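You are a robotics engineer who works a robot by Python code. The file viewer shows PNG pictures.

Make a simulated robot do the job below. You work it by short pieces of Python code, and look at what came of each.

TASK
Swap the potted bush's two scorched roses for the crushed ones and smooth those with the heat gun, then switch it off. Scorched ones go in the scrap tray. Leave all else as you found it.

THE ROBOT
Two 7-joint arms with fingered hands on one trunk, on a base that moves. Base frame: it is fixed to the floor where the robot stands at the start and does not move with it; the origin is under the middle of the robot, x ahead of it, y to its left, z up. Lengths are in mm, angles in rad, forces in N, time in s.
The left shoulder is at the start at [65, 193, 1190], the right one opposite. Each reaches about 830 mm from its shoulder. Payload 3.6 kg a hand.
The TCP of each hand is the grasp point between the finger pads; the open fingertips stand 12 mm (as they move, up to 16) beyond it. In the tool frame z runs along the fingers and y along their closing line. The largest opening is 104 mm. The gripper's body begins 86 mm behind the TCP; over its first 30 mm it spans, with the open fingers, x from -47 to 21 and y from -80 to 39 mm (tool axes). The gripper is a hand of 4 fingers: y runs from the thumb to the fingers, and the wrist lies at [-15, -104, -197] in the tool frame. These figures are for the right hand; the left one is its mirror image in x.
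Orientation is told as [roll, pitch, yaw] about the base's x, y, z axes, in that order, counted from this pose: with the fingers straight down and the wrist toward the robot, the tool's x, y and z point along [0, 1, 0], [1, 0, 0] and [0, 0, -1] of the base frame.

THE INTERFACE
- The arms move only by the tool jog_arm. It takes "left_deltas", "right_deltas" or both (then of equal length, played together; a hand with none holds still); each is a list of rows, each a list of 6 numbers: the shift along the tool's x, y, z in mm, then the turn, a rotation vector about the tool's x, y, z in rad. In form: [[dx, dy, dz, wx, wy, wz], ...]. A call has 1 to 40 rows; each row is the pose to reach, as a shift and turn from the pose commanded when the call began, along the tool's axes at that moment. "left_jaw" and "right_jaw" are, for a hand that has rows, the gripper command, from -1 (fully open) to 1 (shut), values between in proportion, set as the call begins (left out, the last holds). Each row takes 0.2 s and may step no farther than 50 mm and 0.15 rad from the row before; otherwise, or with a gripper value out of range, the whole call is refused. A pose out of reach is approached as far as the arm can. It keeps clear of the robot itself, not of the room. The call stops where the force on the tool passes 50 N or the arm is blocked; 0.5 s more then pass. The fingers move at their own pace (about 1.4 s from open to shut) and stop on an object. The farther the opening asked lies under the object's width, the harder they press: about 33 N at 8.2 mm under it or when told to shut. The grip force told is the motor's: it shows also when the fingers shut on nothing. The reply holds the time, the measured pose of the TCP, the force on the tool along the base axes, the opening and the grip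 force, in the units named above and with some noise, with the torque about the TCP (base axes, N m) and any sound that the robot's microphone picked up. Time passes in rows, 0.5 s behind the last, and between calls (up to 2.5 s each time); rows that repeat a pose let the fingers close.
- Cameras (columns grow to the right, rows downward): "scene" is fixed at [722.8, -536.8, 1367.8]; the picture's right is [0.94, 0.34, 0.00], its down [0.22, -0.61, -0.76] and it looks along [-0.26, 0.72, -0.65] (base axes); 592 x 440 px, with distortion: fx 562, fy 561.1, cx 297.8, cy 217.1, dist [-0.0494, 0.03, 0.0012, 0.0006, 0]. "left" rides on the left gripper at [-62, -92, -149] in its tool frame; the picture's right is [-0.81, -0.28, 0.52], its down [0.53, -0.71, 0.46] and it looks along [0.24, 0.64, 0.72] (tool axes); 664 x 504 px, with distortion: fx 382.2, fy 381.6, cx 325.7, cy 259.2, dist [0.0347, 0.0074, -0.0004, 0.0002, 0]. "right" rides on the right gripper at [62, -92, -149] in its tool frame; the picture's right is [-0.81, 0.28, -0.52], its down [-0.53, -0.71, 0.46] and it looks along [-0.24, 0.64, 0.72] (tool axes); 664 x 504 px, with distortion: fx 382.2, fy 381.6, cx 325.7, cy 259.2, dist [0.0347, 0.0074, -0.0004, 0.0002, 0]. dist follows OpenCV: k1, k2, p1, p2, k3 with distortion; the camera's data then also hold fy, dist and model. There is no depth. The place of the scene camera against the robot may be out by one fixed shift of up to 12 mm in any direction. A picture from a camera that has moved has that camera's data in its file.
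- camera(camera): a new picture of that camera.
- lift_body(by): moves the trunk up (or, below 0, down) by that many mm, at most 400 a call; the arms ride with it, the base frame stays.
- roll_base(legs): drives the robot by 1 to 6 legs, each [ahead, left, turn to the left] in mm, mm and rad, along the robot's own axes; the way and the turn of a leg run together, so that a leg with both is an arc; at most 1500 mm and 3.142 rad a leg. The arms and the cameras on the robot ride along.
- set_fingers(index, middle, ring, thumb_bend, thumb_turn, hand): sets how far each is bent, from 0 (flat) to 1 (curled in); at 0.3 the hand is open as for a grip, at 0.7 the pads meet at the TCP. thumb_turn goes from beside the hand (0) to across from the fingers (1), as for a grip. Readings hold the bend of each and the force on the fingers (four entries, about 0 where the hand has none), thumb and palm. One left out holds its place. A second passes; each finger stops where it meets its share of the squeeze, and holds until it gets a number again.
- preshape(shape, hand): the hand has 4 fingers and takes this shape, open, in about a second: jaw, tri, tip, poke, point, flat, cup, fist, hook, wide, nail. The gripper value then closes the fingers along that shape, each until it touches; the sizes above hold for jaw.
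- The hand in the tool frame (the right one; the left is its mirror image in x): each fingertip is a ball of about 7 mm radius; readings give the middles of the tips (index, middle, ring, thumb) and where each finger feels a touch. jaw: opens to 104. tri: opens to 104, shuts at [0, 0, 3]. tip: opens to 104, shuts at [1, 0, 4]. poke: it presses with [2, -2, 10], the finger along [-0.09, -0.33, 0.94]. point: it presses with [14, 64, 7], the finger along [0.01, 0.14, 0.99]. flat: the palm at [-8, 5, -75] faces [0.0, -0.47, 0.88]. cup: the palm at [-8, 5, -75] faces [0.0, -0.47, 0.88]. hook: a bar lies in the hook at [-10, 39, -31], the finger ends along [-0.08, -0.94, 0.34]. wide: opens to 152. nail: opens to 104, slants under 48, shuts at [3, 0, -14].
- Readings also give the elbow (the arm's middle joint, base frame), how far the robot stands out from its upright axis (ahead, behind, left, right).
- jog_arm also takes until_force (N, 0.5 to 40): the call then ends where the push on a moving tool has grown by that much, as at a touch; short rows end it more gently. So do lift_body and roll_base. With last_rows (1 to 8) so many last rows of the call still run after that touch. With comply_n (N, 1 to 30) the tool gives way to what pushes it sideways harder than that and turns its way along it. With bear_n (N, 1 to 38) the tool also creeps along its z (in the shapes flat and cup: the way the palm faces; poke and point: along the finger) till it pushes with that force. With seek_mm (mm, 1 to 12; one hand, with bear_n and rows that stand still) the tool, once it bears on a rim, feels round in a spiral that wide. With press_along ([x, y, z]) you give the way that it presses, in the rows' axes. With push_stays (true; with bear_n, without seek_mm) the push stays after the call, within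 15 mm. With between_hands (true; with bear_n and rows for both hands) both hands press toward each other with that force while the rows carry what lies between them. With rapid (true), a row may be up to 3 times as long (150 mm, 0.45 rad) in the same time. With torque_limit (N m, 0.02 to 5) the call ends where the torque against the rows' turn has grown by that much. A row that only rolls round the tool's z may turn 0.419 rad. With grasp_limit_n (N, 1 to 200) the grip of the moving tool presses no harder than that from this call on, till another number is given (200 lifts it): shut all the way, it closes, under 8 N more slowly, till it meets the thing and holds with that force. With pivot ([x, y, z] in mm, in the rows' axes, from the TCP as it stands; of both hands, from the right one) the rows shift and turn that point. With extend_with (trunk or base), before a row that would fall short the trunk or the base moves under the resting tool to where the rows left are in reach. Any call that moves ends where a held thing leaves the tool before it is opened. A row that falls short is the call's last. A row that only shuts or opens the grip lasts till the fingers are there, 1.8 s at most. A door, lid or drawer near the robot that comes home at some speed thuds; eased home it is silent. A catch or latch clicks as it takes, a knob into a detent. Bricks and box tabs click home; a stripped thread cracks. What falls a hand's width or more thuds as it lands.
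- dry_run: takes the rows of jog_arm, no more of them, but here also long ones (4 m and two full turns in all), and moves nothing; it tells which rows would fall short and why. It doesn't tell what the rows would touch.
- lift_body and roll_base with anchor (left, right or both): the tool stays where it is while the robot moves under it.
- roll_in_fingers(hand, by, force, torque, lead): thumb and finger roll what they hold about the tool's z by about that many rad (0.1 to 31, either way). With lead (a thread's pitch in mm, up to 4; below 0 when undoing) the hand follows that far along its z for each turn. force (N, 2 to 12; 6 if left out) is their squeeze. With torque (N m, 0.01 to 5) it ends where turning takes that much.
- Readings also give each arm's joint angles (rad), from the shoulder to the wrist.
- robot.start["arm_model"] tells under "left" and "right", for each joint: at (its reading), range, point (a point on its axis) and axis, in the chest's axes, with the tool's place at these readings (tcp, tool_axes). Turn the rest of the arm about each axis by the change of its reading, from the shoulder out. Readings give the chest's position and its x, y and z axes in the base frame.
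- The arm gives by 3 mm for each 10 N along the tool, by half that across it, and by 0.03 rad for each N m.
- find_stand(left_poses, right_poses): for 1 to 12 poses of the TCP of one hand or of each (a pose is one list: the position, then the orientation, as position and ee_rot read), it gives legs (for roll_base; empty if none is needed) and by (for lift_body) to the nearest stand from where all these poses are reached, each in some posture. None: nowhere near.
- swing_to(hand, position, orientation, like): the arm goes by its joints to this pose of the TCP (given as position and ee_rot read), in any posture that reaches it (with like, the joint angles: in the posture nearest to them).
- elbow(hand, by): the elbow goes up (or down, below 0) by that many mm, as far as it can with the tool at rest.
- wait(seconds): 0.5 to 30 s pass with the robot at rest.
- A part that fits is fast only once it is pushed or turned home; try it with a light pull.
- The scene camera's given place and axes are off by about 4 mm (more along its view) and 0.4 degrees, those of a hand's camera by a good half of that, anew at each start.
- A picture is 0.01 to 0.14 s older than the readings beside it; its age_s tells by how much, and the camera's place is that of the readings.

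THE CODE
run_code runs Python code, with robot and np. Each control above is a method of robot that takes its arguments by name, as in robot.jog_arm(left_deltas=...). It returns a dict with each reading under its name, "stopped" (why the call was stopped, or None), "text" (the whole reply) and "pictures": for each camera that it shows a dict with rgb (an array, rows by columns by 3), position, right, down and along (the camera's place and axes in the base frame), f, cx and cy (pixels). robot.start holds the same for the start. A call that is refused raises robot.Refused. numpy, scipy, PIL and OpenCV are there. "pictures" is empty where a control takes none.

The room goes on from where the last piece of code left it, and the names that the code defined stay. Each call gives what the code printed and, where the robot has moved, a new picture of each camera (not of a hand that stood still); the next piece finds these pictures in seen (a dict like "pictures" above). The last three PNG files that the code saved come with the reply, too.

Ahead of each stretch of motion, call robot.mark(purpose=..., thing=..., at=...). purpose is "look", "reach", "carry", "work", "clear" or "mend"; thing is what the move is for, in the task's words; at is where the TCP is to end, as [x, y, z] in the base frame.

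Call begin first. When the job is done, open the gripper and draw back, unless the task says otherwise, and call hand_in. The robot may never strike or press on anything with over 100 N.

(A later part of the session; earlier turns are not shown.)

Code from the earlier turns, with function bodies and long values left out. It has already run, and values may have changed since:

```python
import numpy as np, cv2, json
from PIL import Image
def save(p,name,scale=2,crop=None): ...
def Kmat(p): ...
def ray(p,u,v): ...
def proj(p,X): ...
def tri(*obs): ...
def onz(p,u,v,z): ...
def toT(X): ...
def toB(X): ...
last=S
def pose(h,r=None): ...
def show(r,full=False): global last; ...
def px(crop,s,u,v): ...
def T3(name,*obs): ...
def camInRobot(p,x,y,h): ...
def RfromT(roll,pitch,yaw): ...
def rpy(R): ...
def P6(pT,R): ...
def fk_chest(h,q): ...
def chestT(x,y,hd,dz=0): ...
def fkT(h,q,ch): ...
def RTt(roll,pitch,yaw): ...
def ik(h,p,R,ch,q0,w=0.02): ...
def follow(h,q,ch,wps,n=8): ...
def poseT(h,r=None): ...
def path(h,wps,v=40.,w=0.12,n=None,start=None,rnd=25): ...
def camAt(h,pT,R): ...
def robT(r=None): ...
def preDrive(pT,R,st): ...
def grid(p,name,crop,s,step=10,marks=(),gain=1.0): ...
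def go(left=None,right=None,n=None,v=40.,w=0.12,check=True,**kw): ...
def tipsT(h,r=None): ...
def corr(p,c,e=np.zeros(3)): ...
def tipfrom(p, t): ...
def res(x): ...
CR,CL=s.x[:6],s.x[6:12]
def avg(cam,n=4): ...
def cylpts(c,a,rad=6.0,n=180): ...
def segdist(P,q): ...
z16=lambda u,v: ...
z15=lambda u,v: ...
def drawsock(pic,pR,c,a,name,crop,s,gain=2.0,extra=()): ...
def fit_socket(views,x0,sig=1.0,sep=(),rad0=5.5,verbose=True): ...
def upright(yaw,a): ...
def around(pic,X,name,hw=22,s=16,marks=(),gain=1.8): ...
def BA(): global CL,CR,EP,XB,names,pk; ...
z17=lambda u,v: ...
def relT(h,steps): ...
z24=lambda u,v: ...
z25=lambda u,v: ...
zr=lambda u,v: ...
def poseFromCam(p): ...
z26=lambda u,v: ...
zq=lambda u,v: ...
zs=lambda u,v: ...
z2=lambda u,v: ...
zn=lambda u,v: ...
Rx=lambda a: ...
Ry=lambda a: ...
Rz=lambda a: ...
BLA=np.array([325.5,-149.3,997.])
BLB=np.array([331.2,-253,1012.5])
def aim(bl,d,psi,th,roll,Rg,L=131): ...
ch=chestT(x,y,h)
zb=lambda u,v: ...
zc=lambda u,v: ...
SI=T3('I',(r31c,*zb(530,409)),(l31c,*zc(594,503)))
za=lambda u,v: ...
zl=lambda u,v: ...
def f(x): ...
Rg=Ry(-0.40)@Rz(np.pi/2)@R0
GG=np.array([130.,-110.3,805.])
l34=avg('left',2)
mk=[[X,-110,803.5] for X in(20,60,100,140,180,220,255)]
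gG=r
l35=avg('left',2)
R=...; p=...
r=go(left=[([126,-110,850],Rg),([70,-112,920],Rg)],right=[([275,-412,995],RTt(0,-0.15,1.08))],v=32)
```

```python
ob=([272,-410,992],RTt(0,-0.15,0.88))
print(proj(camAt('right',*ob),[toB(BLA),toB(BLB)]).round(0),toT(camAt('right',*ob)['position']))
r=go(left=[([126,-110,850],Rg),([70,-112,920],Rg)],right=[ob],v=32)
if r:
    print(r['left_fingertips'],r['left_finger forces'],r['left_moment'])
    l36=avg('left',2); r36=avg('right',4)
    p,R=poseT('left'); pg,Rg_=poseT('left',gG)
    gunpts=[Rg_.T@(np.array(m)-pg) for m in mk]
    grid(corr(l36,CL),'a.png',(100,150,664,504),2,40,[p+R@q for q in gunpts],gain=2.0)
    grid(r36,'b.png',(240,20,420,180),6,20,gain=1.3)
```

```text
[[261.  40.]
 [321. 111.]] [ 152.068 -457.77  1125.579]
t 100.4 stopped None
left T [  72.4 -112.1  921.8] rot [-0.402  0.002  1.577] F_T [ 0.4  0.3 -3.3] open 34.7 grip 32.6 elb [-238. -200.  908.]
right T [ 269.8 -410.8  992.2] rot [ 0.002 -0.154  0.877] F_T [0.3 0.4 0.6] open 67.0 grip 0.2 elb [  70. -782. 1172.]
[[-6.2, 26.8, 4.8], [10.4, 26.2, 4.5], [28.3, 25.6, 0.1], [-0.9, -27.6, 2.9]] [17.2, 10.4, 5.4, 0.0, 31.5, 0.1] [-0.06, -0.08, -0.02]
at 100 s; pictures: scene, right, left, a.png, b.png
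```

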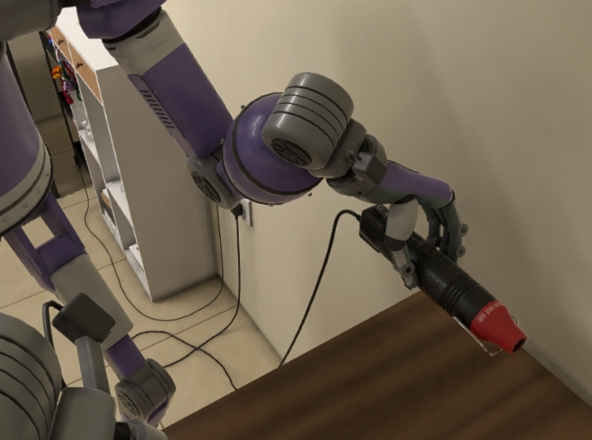

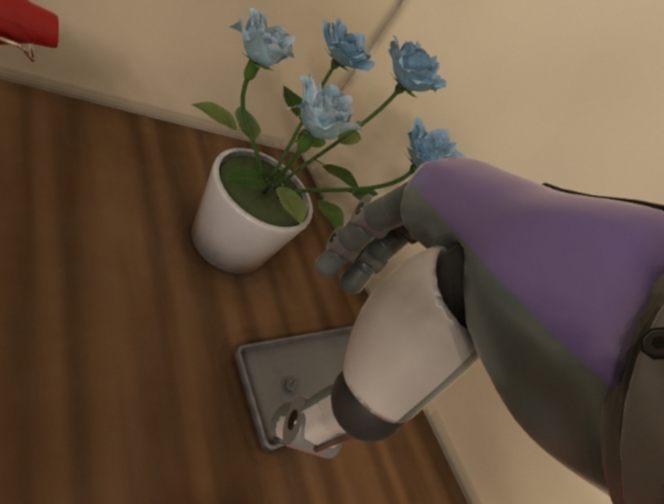

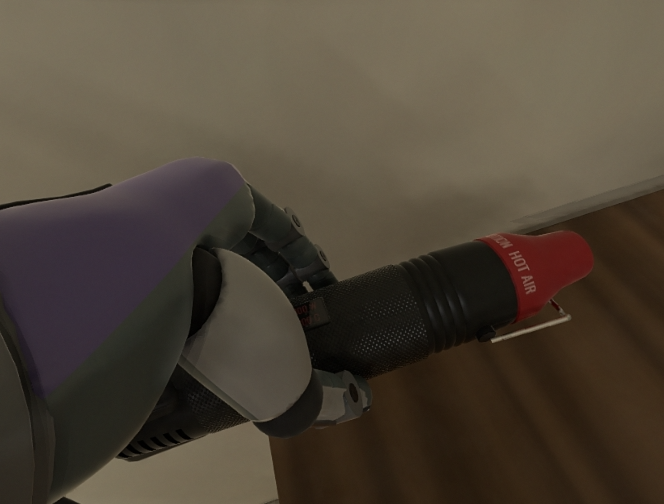

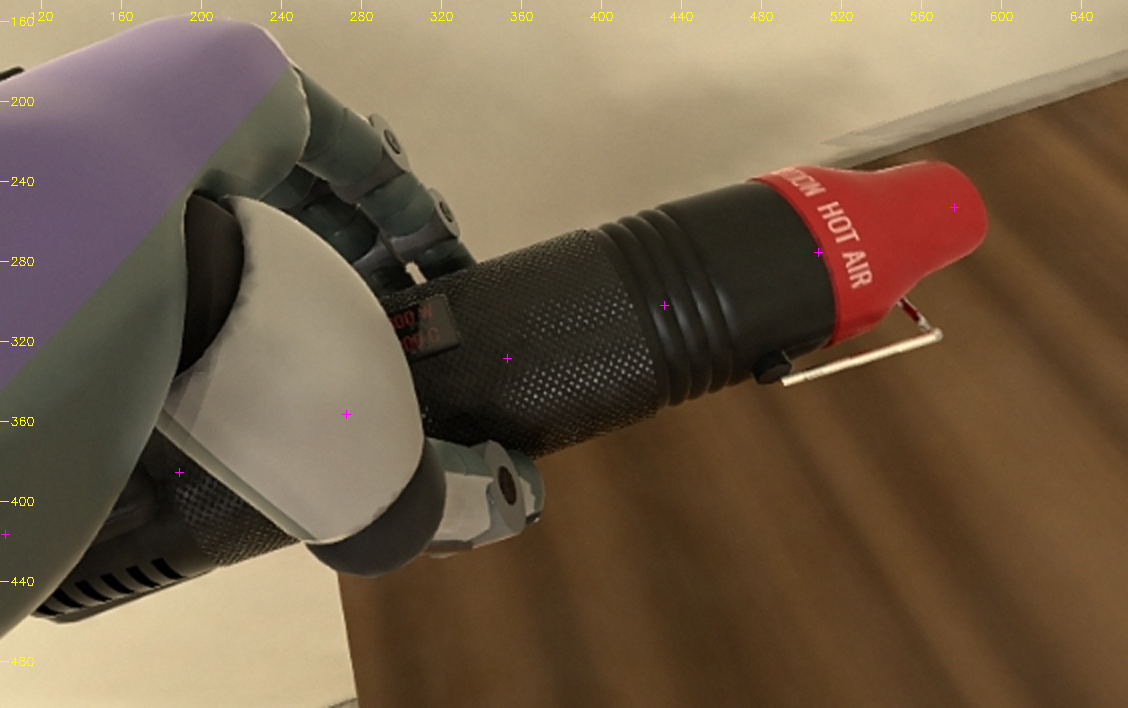

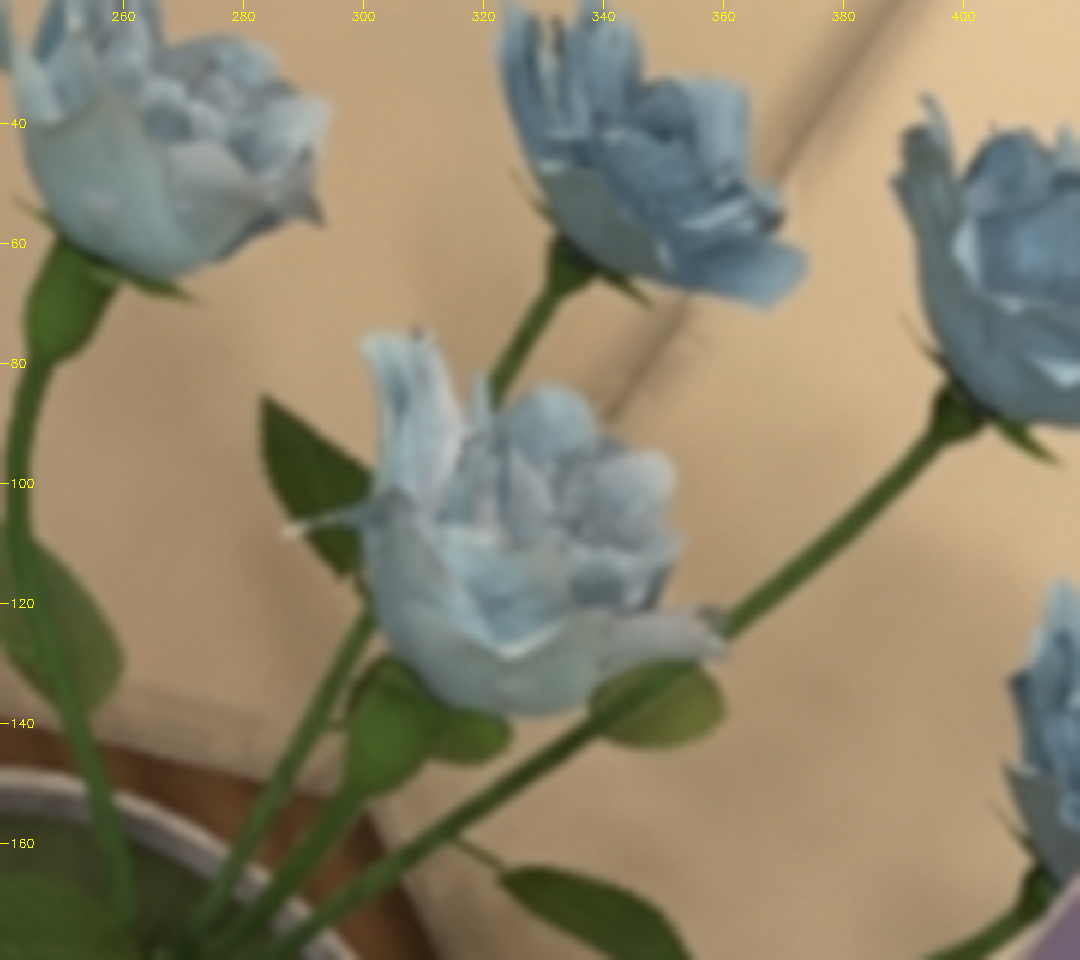

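```python
LN=128.
def AIM(bl,d,ps,th=0.7,roll=1.3): return aim(bl,d,ps,th,roll,Rg,L=LN)
LOG=[]
def snap(label,n=2):
    p=avg('right',n); LOG.append((label,p)); return p
def montage(name,idx,crop,s=5,gain=1.35,cols=4):
    ims=[]
    for i in idx:
        lb,p=LOG[i]; x0,y0,x1,y1=crop
        im=cv2.resize(np.clip(p['rgb'][y0:y1,x0:x1]*gain,0,255).astype(np.uint8),None,fx=s,fy=s,interpolation=cv2.INTER_CUBIC)
        cv2.putText(im,lb,(4,im.shape[0]-8),0,0.55,(255,255,0),1); ims.append(im)
    while len(ims)%cols and len(ims)>cols: ims.append(np.zeros_like(ims[0]))
    Image.fromarray(np.vstack([np.hstack(ims[i:i+cols]) for i in range(0,len(ims),cols)])).save(name)
LOG.append(('before',r36))
CA=(222,0,307,80); CB=(282,65,367,145)
pa,Ra=AIM(BLA,160,-0.12)
mid=(np.array([45,-110,1060.]),Rz(-0.06)@Ry(0.3)@Rx(0.7)@Rg)
follow('left',np.array(last['left_joint angles']),ch,[('mid',*mid),('A',pa,Ra),('A80',*AIM(BLA,80,-0.12)),('B',*AIM(BLB,120,-0.4))])
robot.mark(purpose='work',thing='heat gun: warm the left crushed rose',at=list(toB(pa)))
r=go(left=[mid,(pa,Ra)],v=40,w=0.13)
if r:
    snap('160 t%.1f'%r['time_s'])
    w=robot.wait(seconds=2); show(w); snap('160 t%.1f'%w['time_s'])
    montage('a.png',range(len(LOG)),CA,5)
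```

```text
mid      err 0.0 0.00 q [ 0.93  0.28 -0.43  2.31 -0.95 -2.01  0.67] elb [-190. -194.  931.] wr [ -33. -299. 1151.] ymax -189
A        err 0.0 0.00 q [ 1.23  0.43 -0.61  2.27 -0.75 -1.79  0.15] elb [-143. -140.  998.] wr [ -20. -306. 1200.] ymax -140
A80      err 0.0 0.00 q [ 1.2   0.37 -0.69  2.02 -0.82 -1.65  0.35] elb [-141. -159.  985.] wr [  41. -314. 1148.] ymax -142
B        err 0.0 0.00 q [ 1.22  0.4  -0.65  2.26 -0.59 -1.61  0.22] elb [-141. -150.  992.] wr [ -16. -321. 1190.] ymax -150
t 103.6 stopped None
left T [ 106.3 -123.1 1182. ] rot [ 0.872 -0.825  0.283] F_T [-1.4  0.4 -4.1] open 34.4 grip 32.9 elb [-143. -189.  966.]
right T [ 270.  -410.6  992.7] rot [ 0.002 -0.154  0.877] F_T [-0.8  0.   0.5] open 67.0 grip 0.1 elb [  70. -787. 1175.]
t 105.8 stopped None
left T [ 106.2 -123.5 1181.8] rot [ 0.866 -0.828  0.284] F_T [-0.  -0.8 -2.6] open 34.5 grip 33.1 elb [-143. -189.  966.]
right T [ 270.  -410.8  992.7] rot [ 0.002 -0.154  0.877] F_T [ 0.   0.  -0.6] open 67.0 grip 0.1 elb [  70. -787. 1175.]
at 106 s; pictures: scene, left, a.png
```

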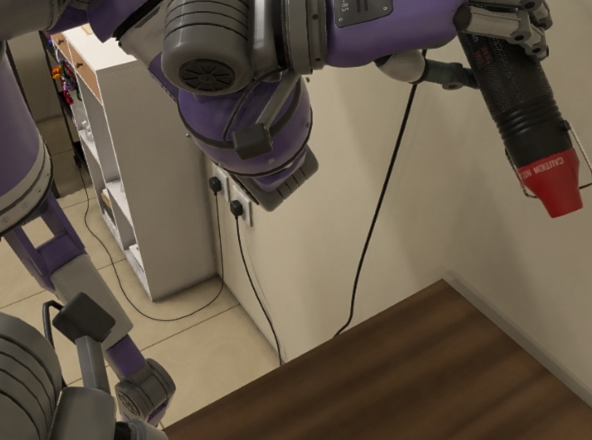

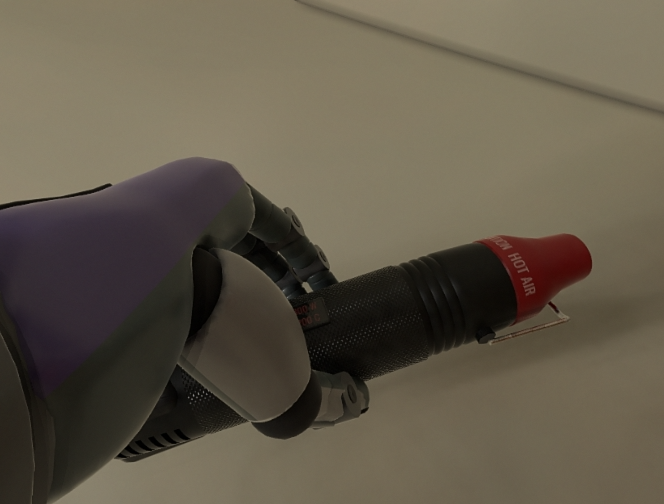

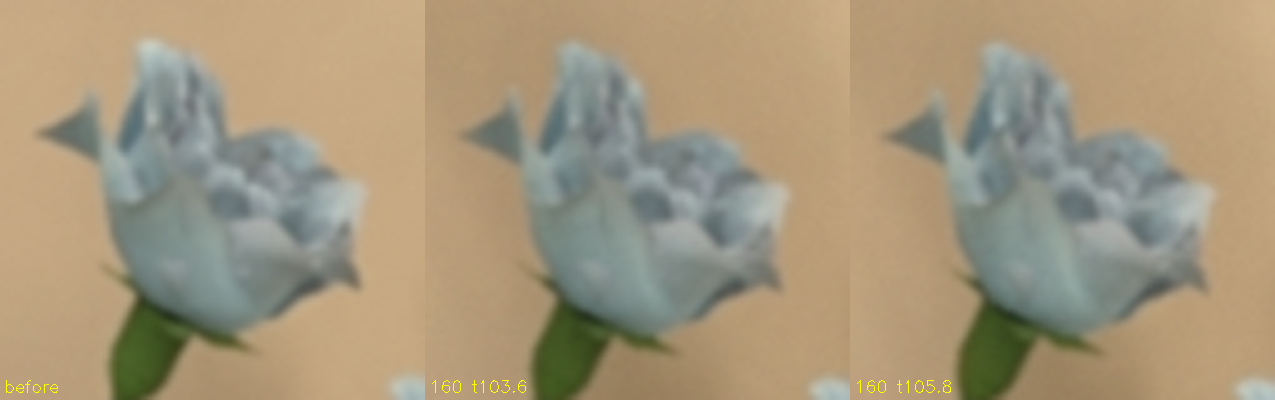

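```python
def gunT():
    p,R=poseT('left'); G=R@Rg.T; return p+LN*G[:,0],G[:,0]
n_,g_=gunT(); print('nozzle',n_,'miss',(BLA-n_)-((BLA-n_)@g_)*g_,'dist',(BLA-n_)@g_)
sN=seen['scene']; 
# scene camera offset from the earlier fingertip/switch match
print(proj(sN,toB(n_)),proj(sN,toB(n_-100*g_)), proj(sN,toB(SI)))
def stats(p,c):
    x0,y0,x1,y1=c; im=p['rgb'][y0:y1,x0:x1].astype(float); m=im[...,2]>im[...,0]*0.97
    return int(m.sum()),im[m].mean(0).round(1)
def dwell(bl,d,ps,secs,crop,dt=1.5,move=True,th=0.7,roll=1.3,v=30):
    if move:
        r=go(left=[AIM(bl,d,ps,th,roll)],v=v); snap('%d t%.1f'%(d,r['time_s'])); print(LOG[-1][0],stats(LOG[-1][1],crop))
    for k in range(int(round(secs/dt))):
        w=robot.wait(seconds=dt); snap('%d t%.1f'%(d,w['time_s'])); print(LOG[-1][0],stats(LOG[-1][1],crop),[l for l in w['text'].split('\n') if 'heard' in l])
print(stats(LOG[0][1],CA),stats(LOG[2][1],CA))
dwell(BLA,130,-0.12,3,CA)
montage('a.png',[0]+list(range(len(LOG)-3,len(LOG))),CA,4)
```

```text
nozzle [ 203.33  -135.203 1099.217] miss [0.868 0.487 0.952] dist 159.90859981957794
[579.167 225.422] [527.576 100.935] [413.971 312.251]
(1777, array([ 97.6, 106.4, 104.5])) (1789, array([ 97.5, 106.2, 103.8]))
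t 106.7 stopped None
left T [ 129.8 -125.2 1164.1] rot [ 0.868 -0.828  0.284] F_T [-0.2 -0.1 -3. ] open 34.5 grip 33.4 elb [-147. -195.  961.]
right T [ 269.9 -410.7  992.7] rot [ 0.002 -0.154  0.877] F_T [ 0.3 -0.4  0.9] open 67.0 grip 0.1 elb [  70. -787. 1175.]
130 t106.7 (1755, array([ 93.9, 102.3, 100. ]))
130 t108.3 (1767, array([90.1, 98. , 95.6])) []
130 t109.9 (1782, array([ 99.1, 107.7, 105.1])) []
at 110 s; pictures: scene, left, a.png
```

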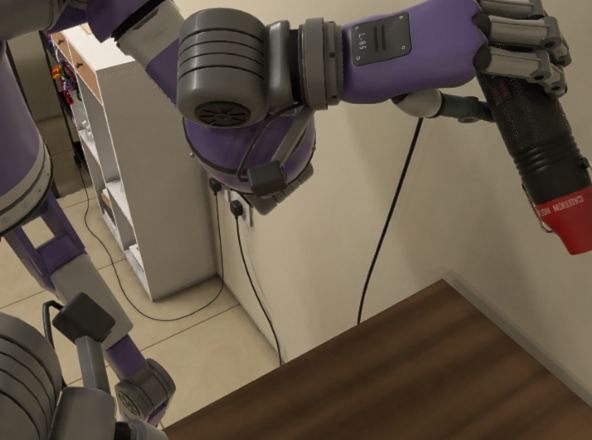

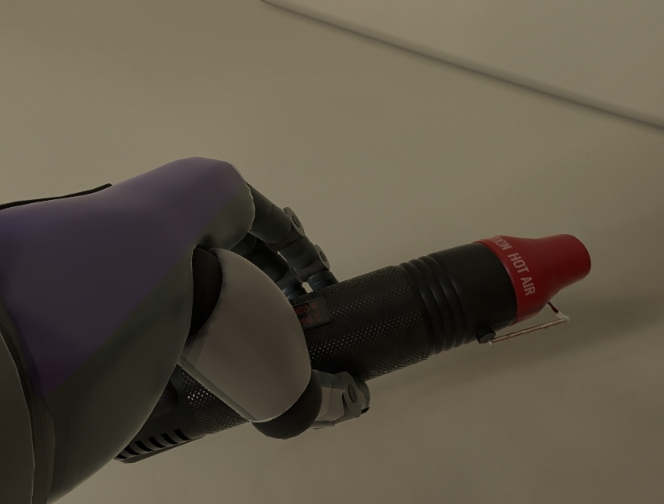

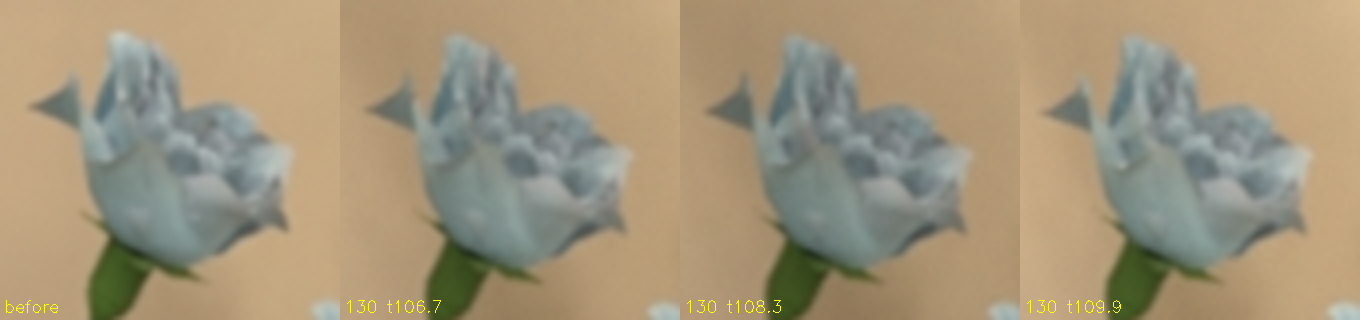

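```python
dwell(BLA,130,-0.12,4,CA,dt=2,move=False)
montage('a.png',[0,2,4,5,6,7],(228,2,300,74),7,cols=3,gain=1.5)
```

```text
130 t111.9 (1764, array([91.6, 99.8, 97.6])) []
130 t113.9 (1800, array([ 95.2, 103.6, 101.4])) []
at 114 s; pictures: scene, a.png
```

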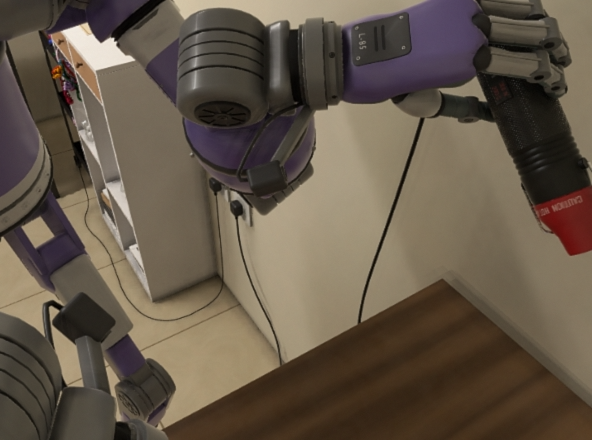

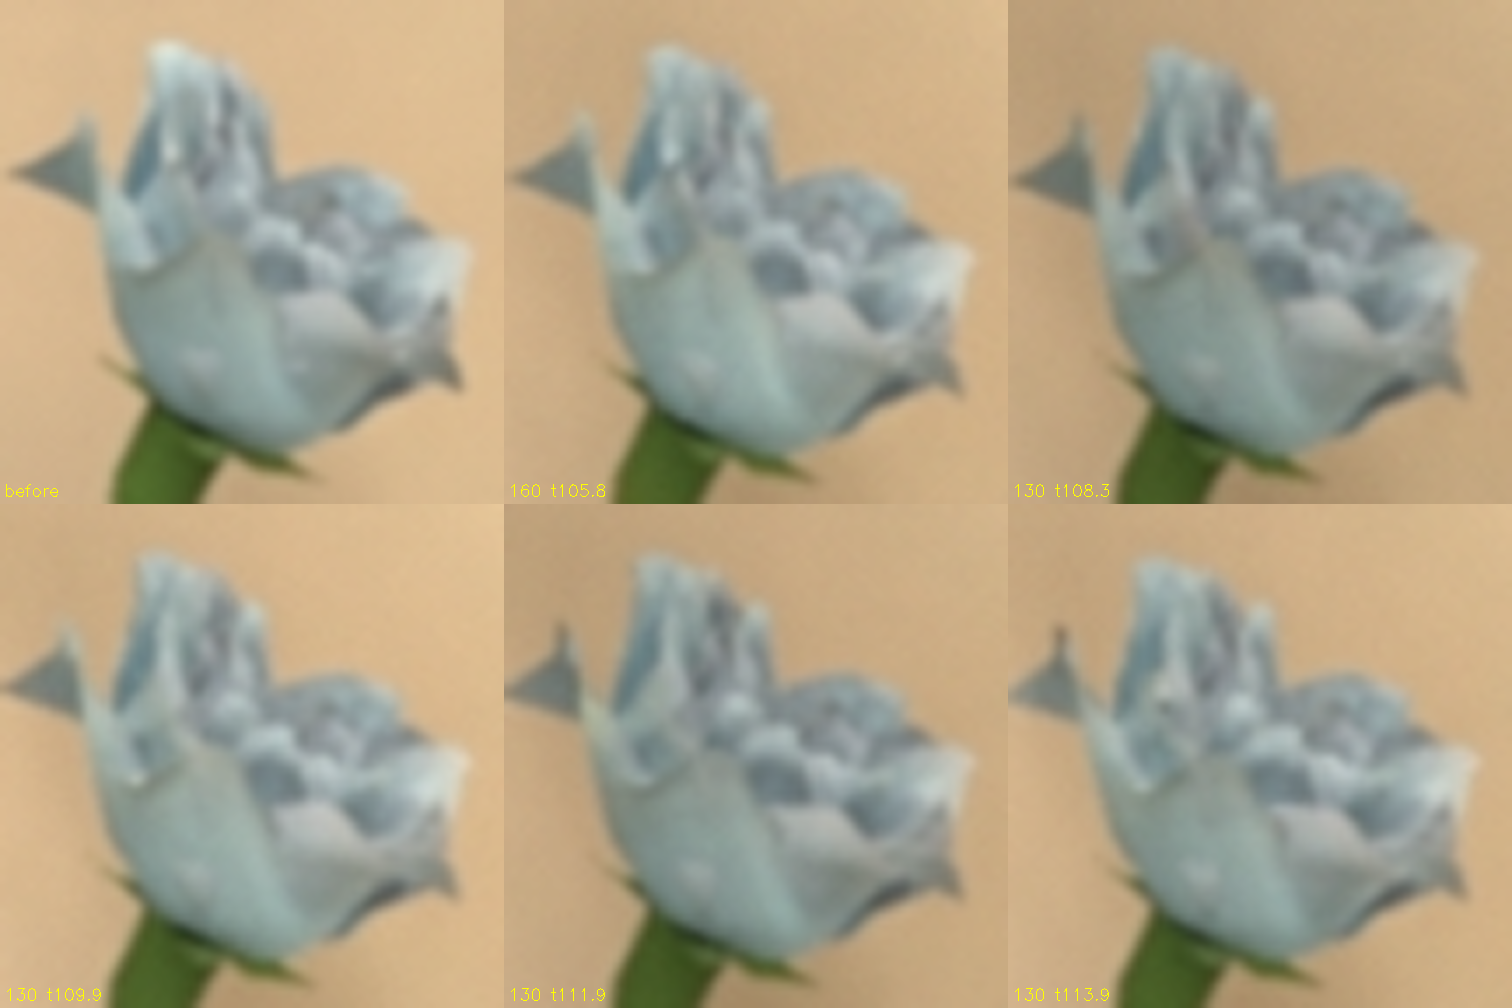

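```python
p=snap('130 t113.9 avg',8)
montage('a.png',[0,5,6,8],(228,8,256,44),12,cols=4,gain=1.6)
for i in(0,5,8):
    im=LOG[i][1]['rgb']; print(LOG[i][0]); 
    for y in range(18,30,2): print('  ',y,[tuple(int(a) for a in im[y,x]) for x in range(233,242,1)])
w=robot.dry_run(left_deltas=[[0]*6]); print(robot.camera(camera='left')['text'][:60])
```

```text
before
   18 [(146, 125, 98), (146, 125, 97), (146, 124, 97), (145, 124, 97), (144, 125, 99), (140, 124, 102), (133, 121, 102), (133, 122, 104), (137, 124, 103)]
   20 [(147, 125, 98), (146, 124, 98), (146, 124, 98), (144, 125, 99), (139, 124, 102), (128, 118, 101), (116, 112, 100), (114, 112, 101), (123, 116, 101)]
   22 [(145, 125, 100), (142, 124, 101), (135, 120, 99), (123, 113, 95), (109, 103, 89), (96, 95, 85), (94, 97, 90), (99, 102, 94), (113, 110, 98)]
   24 [(118, 108, 91), (101, 95, 82), (88, 87, 76), (80, 83, 75), (78, 84, 77), (80, 88, 83), (83, 91, 86), (90, 96, 89), (108, 109, 97)]
   26 [(82, 82, 73), (79, 81, 76), (77, 82, 78), (76, 83, 79), (77, 84, 81), (79, 88, 84), (79, 88, 84), (83, 92, 86), (97, 102, 94)]
   28 [(106, 99, 85), (96, 91, 80), (88, 86, 77), (81, 82, 76), (78, 82, 77), (78, 84, 80), (78, 86, 81), (79, 89, 83), (91, 99, 93)]
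130 t109.9
   18 [(136, 115, 89), (135, 114, 89), (133, 116, 92), (131, 116, 94), (130, 117, 95), (132, 116, 93), (132, 114, 89), (134, 114, 88), (135, 115, 88)]
   20 [(135, 115, 89), (133, 115, 90), (130, 114, 92), (123, 114, 95), (121, 115, 100), (125, 118, 101), (129, 116, 96), (131, 114, 90), (133, 114, 88)]
   22 [(135, 115, 91), (131, 115, 93), (120, 110, 92), (107, 103, 89), (107, 107, 96), (119, 119, 106), (125, 119, 102), (129, 115, 93), (132, 114, 89)]
   24 [(112, 102, 86), (98, 93, 80), (88, 88, 79), (84, 87, 80), (88, 92, 85), (98, 100, 90), (116, 112, 97), (128, 116, 95), (132, 115, 91)]
   26 [(83, 85, 77), (79, 83, 78), (78, 85, 80), (77, 85, 80), (78, 84, 80), (85, 89, 82), (107, 106, 94), (122, 114, 97), (130, 116, 94)]
   28 [(83, 85, 79), (81, 85, 81), (78, 83, 80), (79, 84, 81), (76, 83, 79), (78, 85, 79), (96, 102, 94), (115, 116, 104), (122, 117, 102)]
130 t113.9 avg
   18 [(124, 105, 81), (121, 103, 80), (120, 102, 79), (122, 103, 81), (123, 104, 81), (123, 104, 79), (123, 104, 79), (123, 104, 79), (123, 105, 80)]
   20 [(121, 104, 81), (107, 92, 72), (94, 80, 62), (107, 93, 74), (119, 102, 82), (121, 103, 80), (122, 103, 79), (122, 103, 79), (123, 104, 80)]
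   22 [(120, 105, 84), (105, 94, 78), (91, 84, 71), (103, 96, 83), (115, 105, 88), (120, 104, 84), (122, 103, 80), (123, 103, 79), (123, 104, 80)]
   24 [(104, 95, 80), (86, 82, 71), (78, 77, 68), (92, 91, 82), (109, 103, 90), (117, 105, 87), (120, 104, 81), (122, 104, 80), (123, 104, 80)]
   26 [(78, 80, 72), (73, 77, 71), (71, 75, 70), (77, 79, 72), (93, 91, 80), (109, 100, 85), (117, 103, 83), (121, 104, 82), (121, 105, 82)]
   28 [(76, 80, 76), (74, 80, 77), (74, 79, 76), (74, 79, 75), (83, 86, 78), (95, 95, 84), (103, 97, 83), (110, 100, 83), (117, 105, 87)]
taken
at 114 s; pictures: scene, a.png
```

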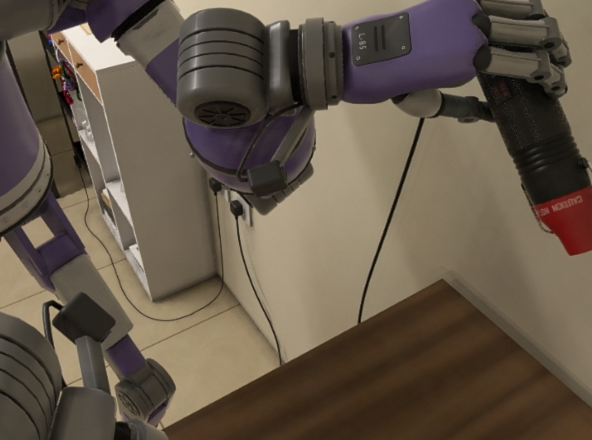

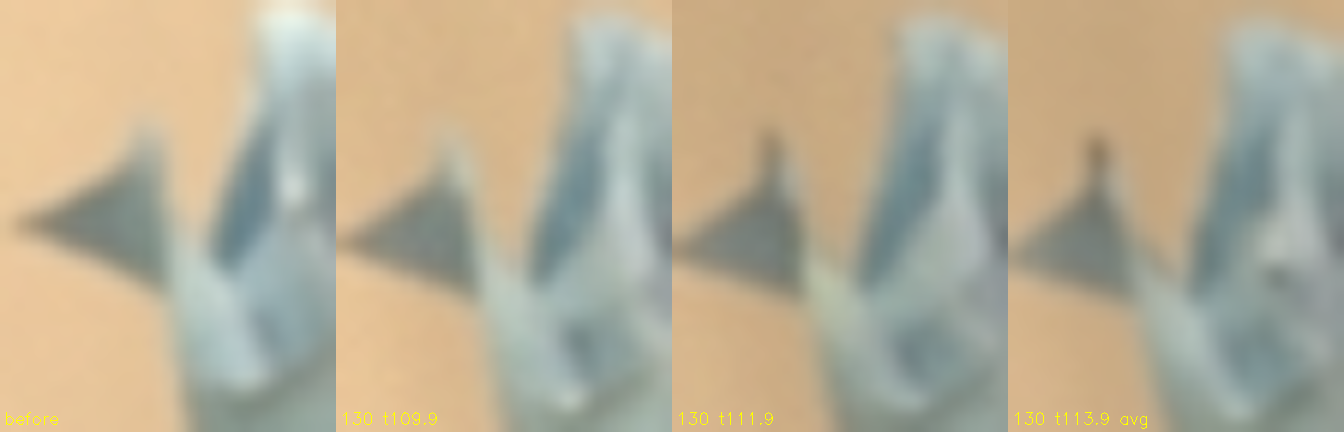

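```python
TH2,RL2=1.1,1.8
def sector(bl,az,rad=16,h=10): return bl+[rad*np.cos(az),rad*np.sin(az),h]
tgt=AIM(sector(BLA,0),95,-0.12,TH2,RL2)
follow('left',np.array(last['left_joint angles']),ch,[('far',*tgt),('B',*AIM(sector(BLB,0),95,-0.3,TH2,RL2))])
p,R=tgt; print('cam',(p+R@[-62,-92,-149]).round(0))
robot.mark(purpose='work',thing='heat gun: smooth the left crushed rose',at=list(toB(tgt[0])))
r=go(left=[AIM(sector(BLA,0,8,6),120,-0.12,0.9,1.55),tgt],v=35,w=0.12)
if r:
    i0=len(LOG); snap('far95 t%.1f'%r['time_s'])
    dwell(sector(BLA,0),95,-0.12,3,CA,dt=1.5,move=False)
    montage('a.png',range(i0,len(LOG)),(228,2,300,74),7,cols=3,gain=1.5)
```

```text
far      err 0.0 0.00 q [ 1.35  0.39 -0.53  1.94 -0.31 -1.29 -0.3 ] elb [-116. -144. 1024.] wr [  57. -264. 1222.] ymax -144
B        err 0.0 0.00 q [ 1.4   0.29 -0.6   1.99 -0.24 -1.31 -0.34] elb [ -94. -171. 1030.] wr [  47. -315. 1238.] ymax -147
cam [ 113. -259. 1149.]
t 115.6 stopped None
left T [ 241.7 -137.3 1205.3] rot [ 1.286 -0.458 -0.371] F_T [-0.2  0.4 -3.5] open 34.5 grip 32.8 elb [-116. -145. 1022.]
right T [ 270.1 -410.7  992.7] rot [ 0.002 -0.154  0.877] F_T [-0.   0.5 -0.3] open 67.0 grip 0.0 elb [  70. -787. 1175.]
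95 t117.3 (1754, array([82.6, 90.1, 88. ])) []
95 t118.9 (1755, array([ 92.5, 100.9,  98.6])) []
at 119 s; pictures: scene, left, a.png
```

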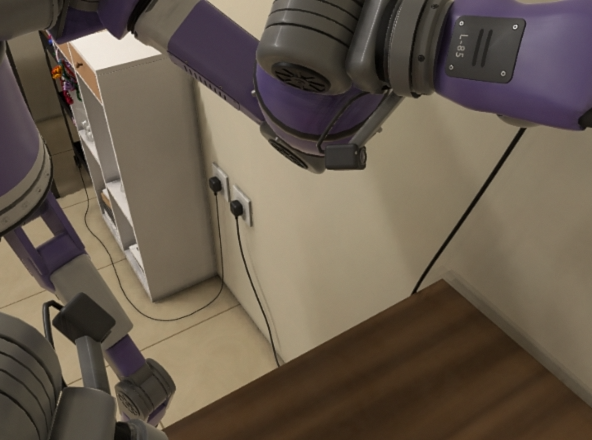

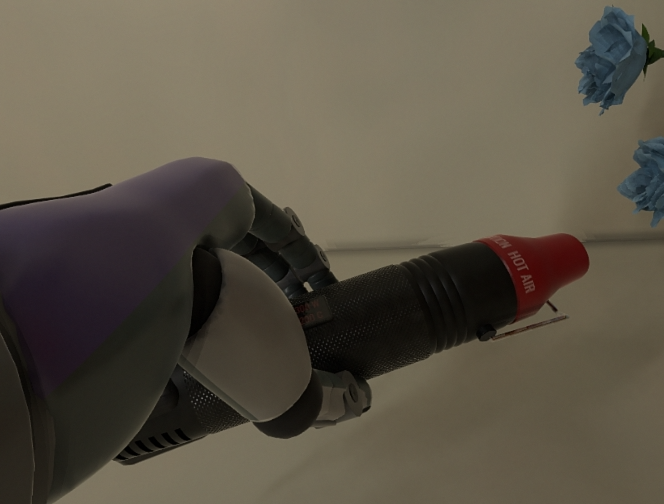

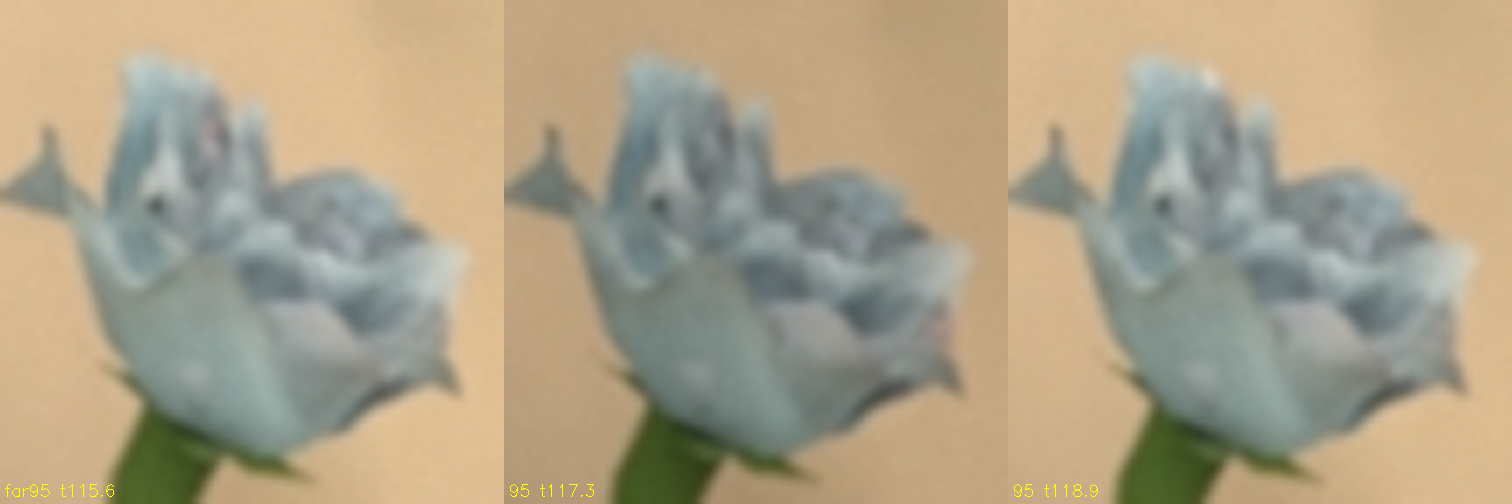

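```python
dwell(sector(BLA,0),95,-0.12,4,CA,dt=2,move=False)
montage('a.png',[0,8,i0,i0+2,i0+3,i0+4],(222,2,304,74),6,cols=3,gain=1.5)
n_,g_=gunT(); print(n_,g_)
```

```text
95 t120.9 (1756, array([ 93.3, 101.6,  99.3])) []
95 t122.9 (1752, array([87.1, 95. , 92.8])) []
[ 299.472 -144.005 1091.253] [ 0.451 -0.052 -0.891]
at 123 s; pictures: scene, a.png
```

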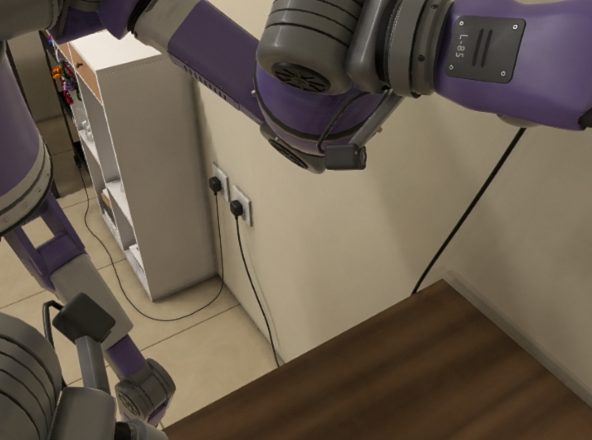

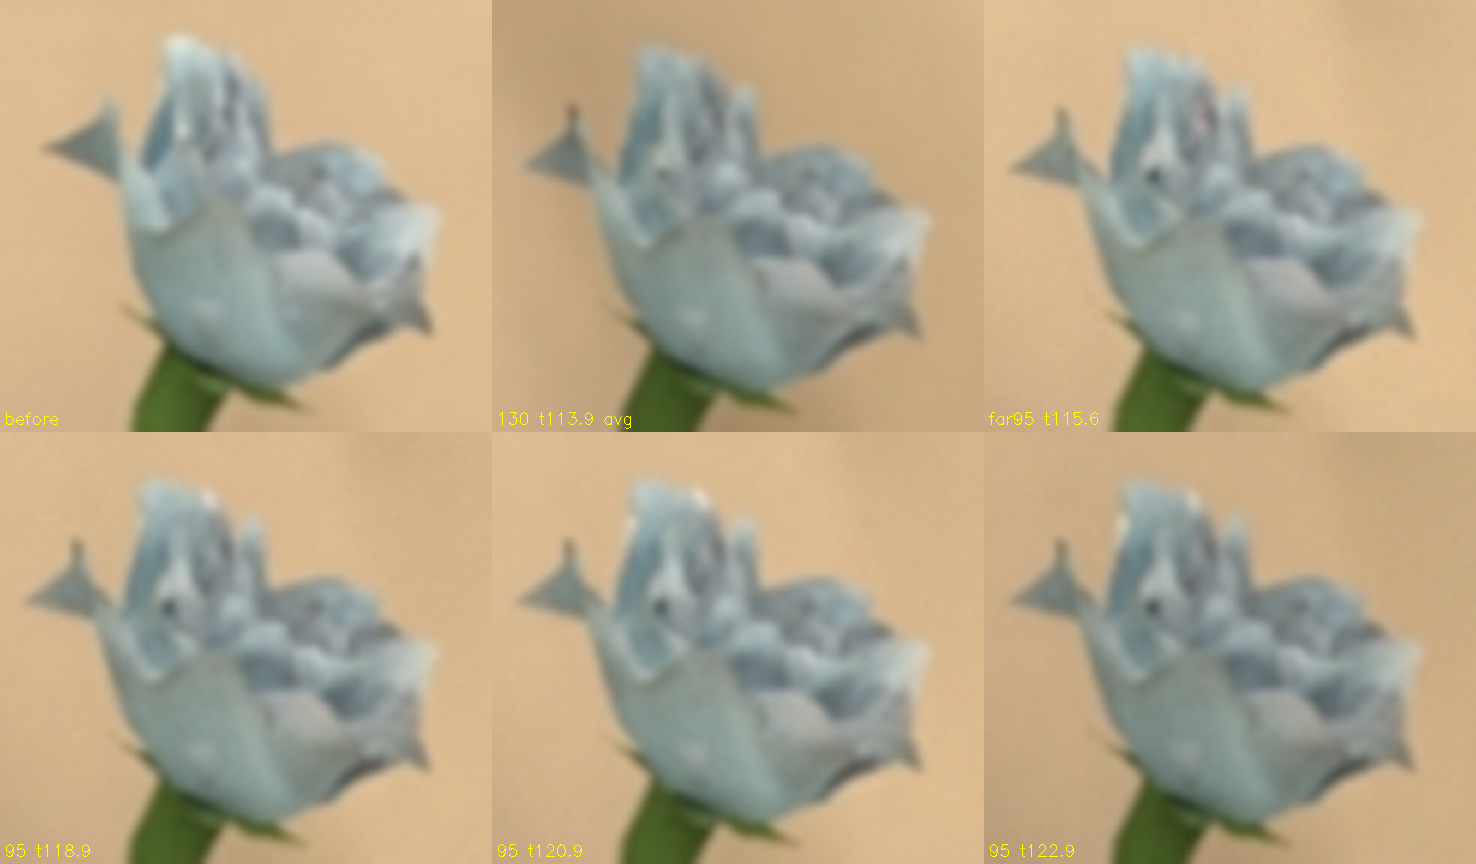

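```python
def norm(p):
    im=np.asarray(p['rgb'],np.float32); ref=im[70:110,395:440].mean((0,1)) if False else im[50:85,400:435].mean((0,1))
    return im/ref*np.array([70,85,95.],np.float32)
def align(a,b):
    ga=cv2.cvtColor(a[0:260,180:470],cv2.COLOR_RGB2GRAY); gb=cv2.cvtColor(b[0:260,180:470],cv2.COLOR_RGB2GRAY)
    M=np.eye(2,3,dtype=np.float32)
    try: _,M=cv2.findTransformECC(ga,gb,M,cv2.MOTION_TRANSLATION)
    except Exception as e: pass
    return cv2.warpAffine(b,M,(b.shape[1],b.shape[0]),flags=cv2.INTER_CUBIC+cv2.WARP_INVERSE_MAP,borderMode=cv2.BORDER_REPLICATE)
def diffs(name,idx,crop,s=3,cols=4):
    ims=[]; x0,y0,x1,y1=crop
    for i,j in zip(idx[:-1],idx[1:]):
        a=norm(LOG[i][1]); b=align(a,norm(LOG[j][1])); d=(b-a)[y0:y1,x0:x1]
        im=cv2.resize(np.clip(128+d*5,0,255).astype(np.uint8),None,fx=s,fy=s,interpolation=cv2.INTER_CUBIC)
        cv2.putText(im,LOG[j][0],(4,im.shape[0]-8),0,0.55,(255,255,0),1); ims.append(im)
    while len(ims)%cols and len(ims)>cols: ims.append(np.zeros_like(ims[0]))
    Image.fromarray(np.vstack([np.hstack(ims[i:i+cols]) for i in range(0,len(ims),cols)])).save(name)
print([l for l,_ in LOG])
diffs('a.png',[0,1,2,3,4,5,6,8,9,10,11,12,13],(222,0,370,145),2.4)
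```

```text
['before', '160 t103.6', '160 t105.8', '130 t106.7', '130 t108.3', '130 t109.9', '130 t111.9', '130 t113.9', '130 t113.9 avg', 'far95 t115.6', '95 t117.3', '95 t118.9', '95 t120.9', '95 t122.9']
at 123 s; pictures: a.png
```

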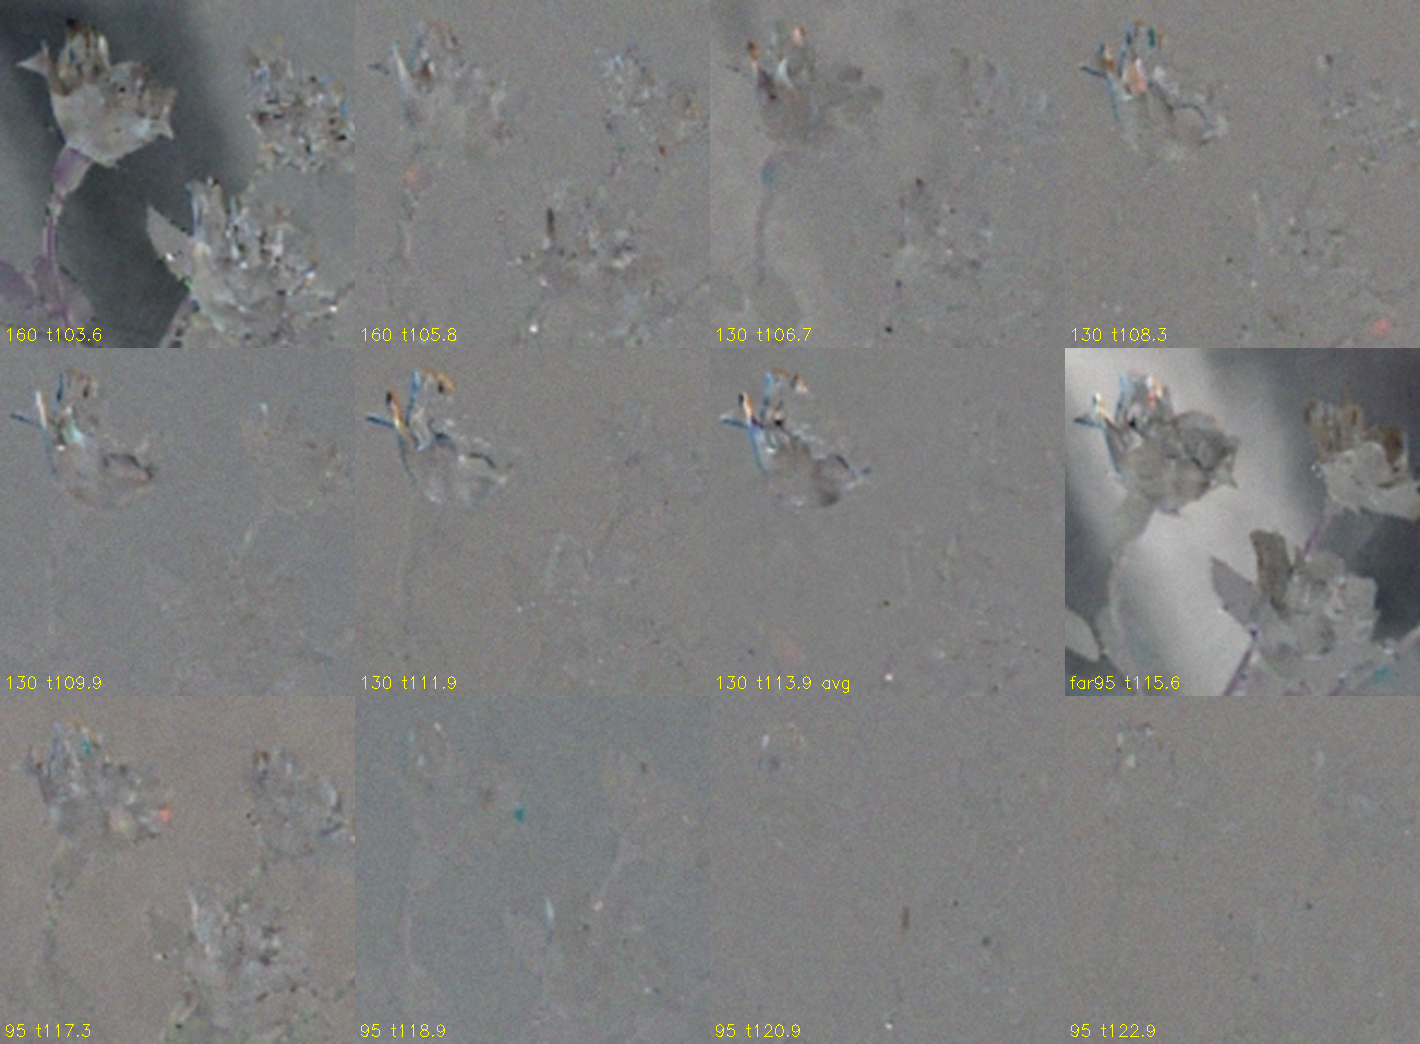

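```python
i0=len(LOG)
dwell(BLA,110,-0.12,4,CA,dt=2,th=TH2,roll=RL2)
montage('a.png',[0,i0-1,i0,i0+1,i0+2],(222,2,304,74),6,cols=3,gain=1.5)
diffs('b.png',[i0-1,i0,i0+1,i0+2],(222,0,310,80),5)
```

```text
t 123.7 stopped None
left T [ 215.7 -137.2 1209.8] rot [ 1.286 -0.456 -0.386] F_T [-0.1 -0.8 -3.1] open 34.0 grip 33.0 elb [-128. -139. 1018.]
right T [ 270.  -410.8  992.7] rot [ 0.002 -0.154  0.877] F_T [-0.1 -0.1  0.1] open 67.0 grip 0.0 elb [  70. -787. 1175.]
110 t123.7 (1780, array([90.2, 98.1, 95.7]))
110 t125.8 (1747, array([86.8, 94.5, 92.3])) []
110 t127.8 (1742, array([85.6, 93.3, 91.1])) []
at 128 s; pictures: scene, left, a.png, b.png
```

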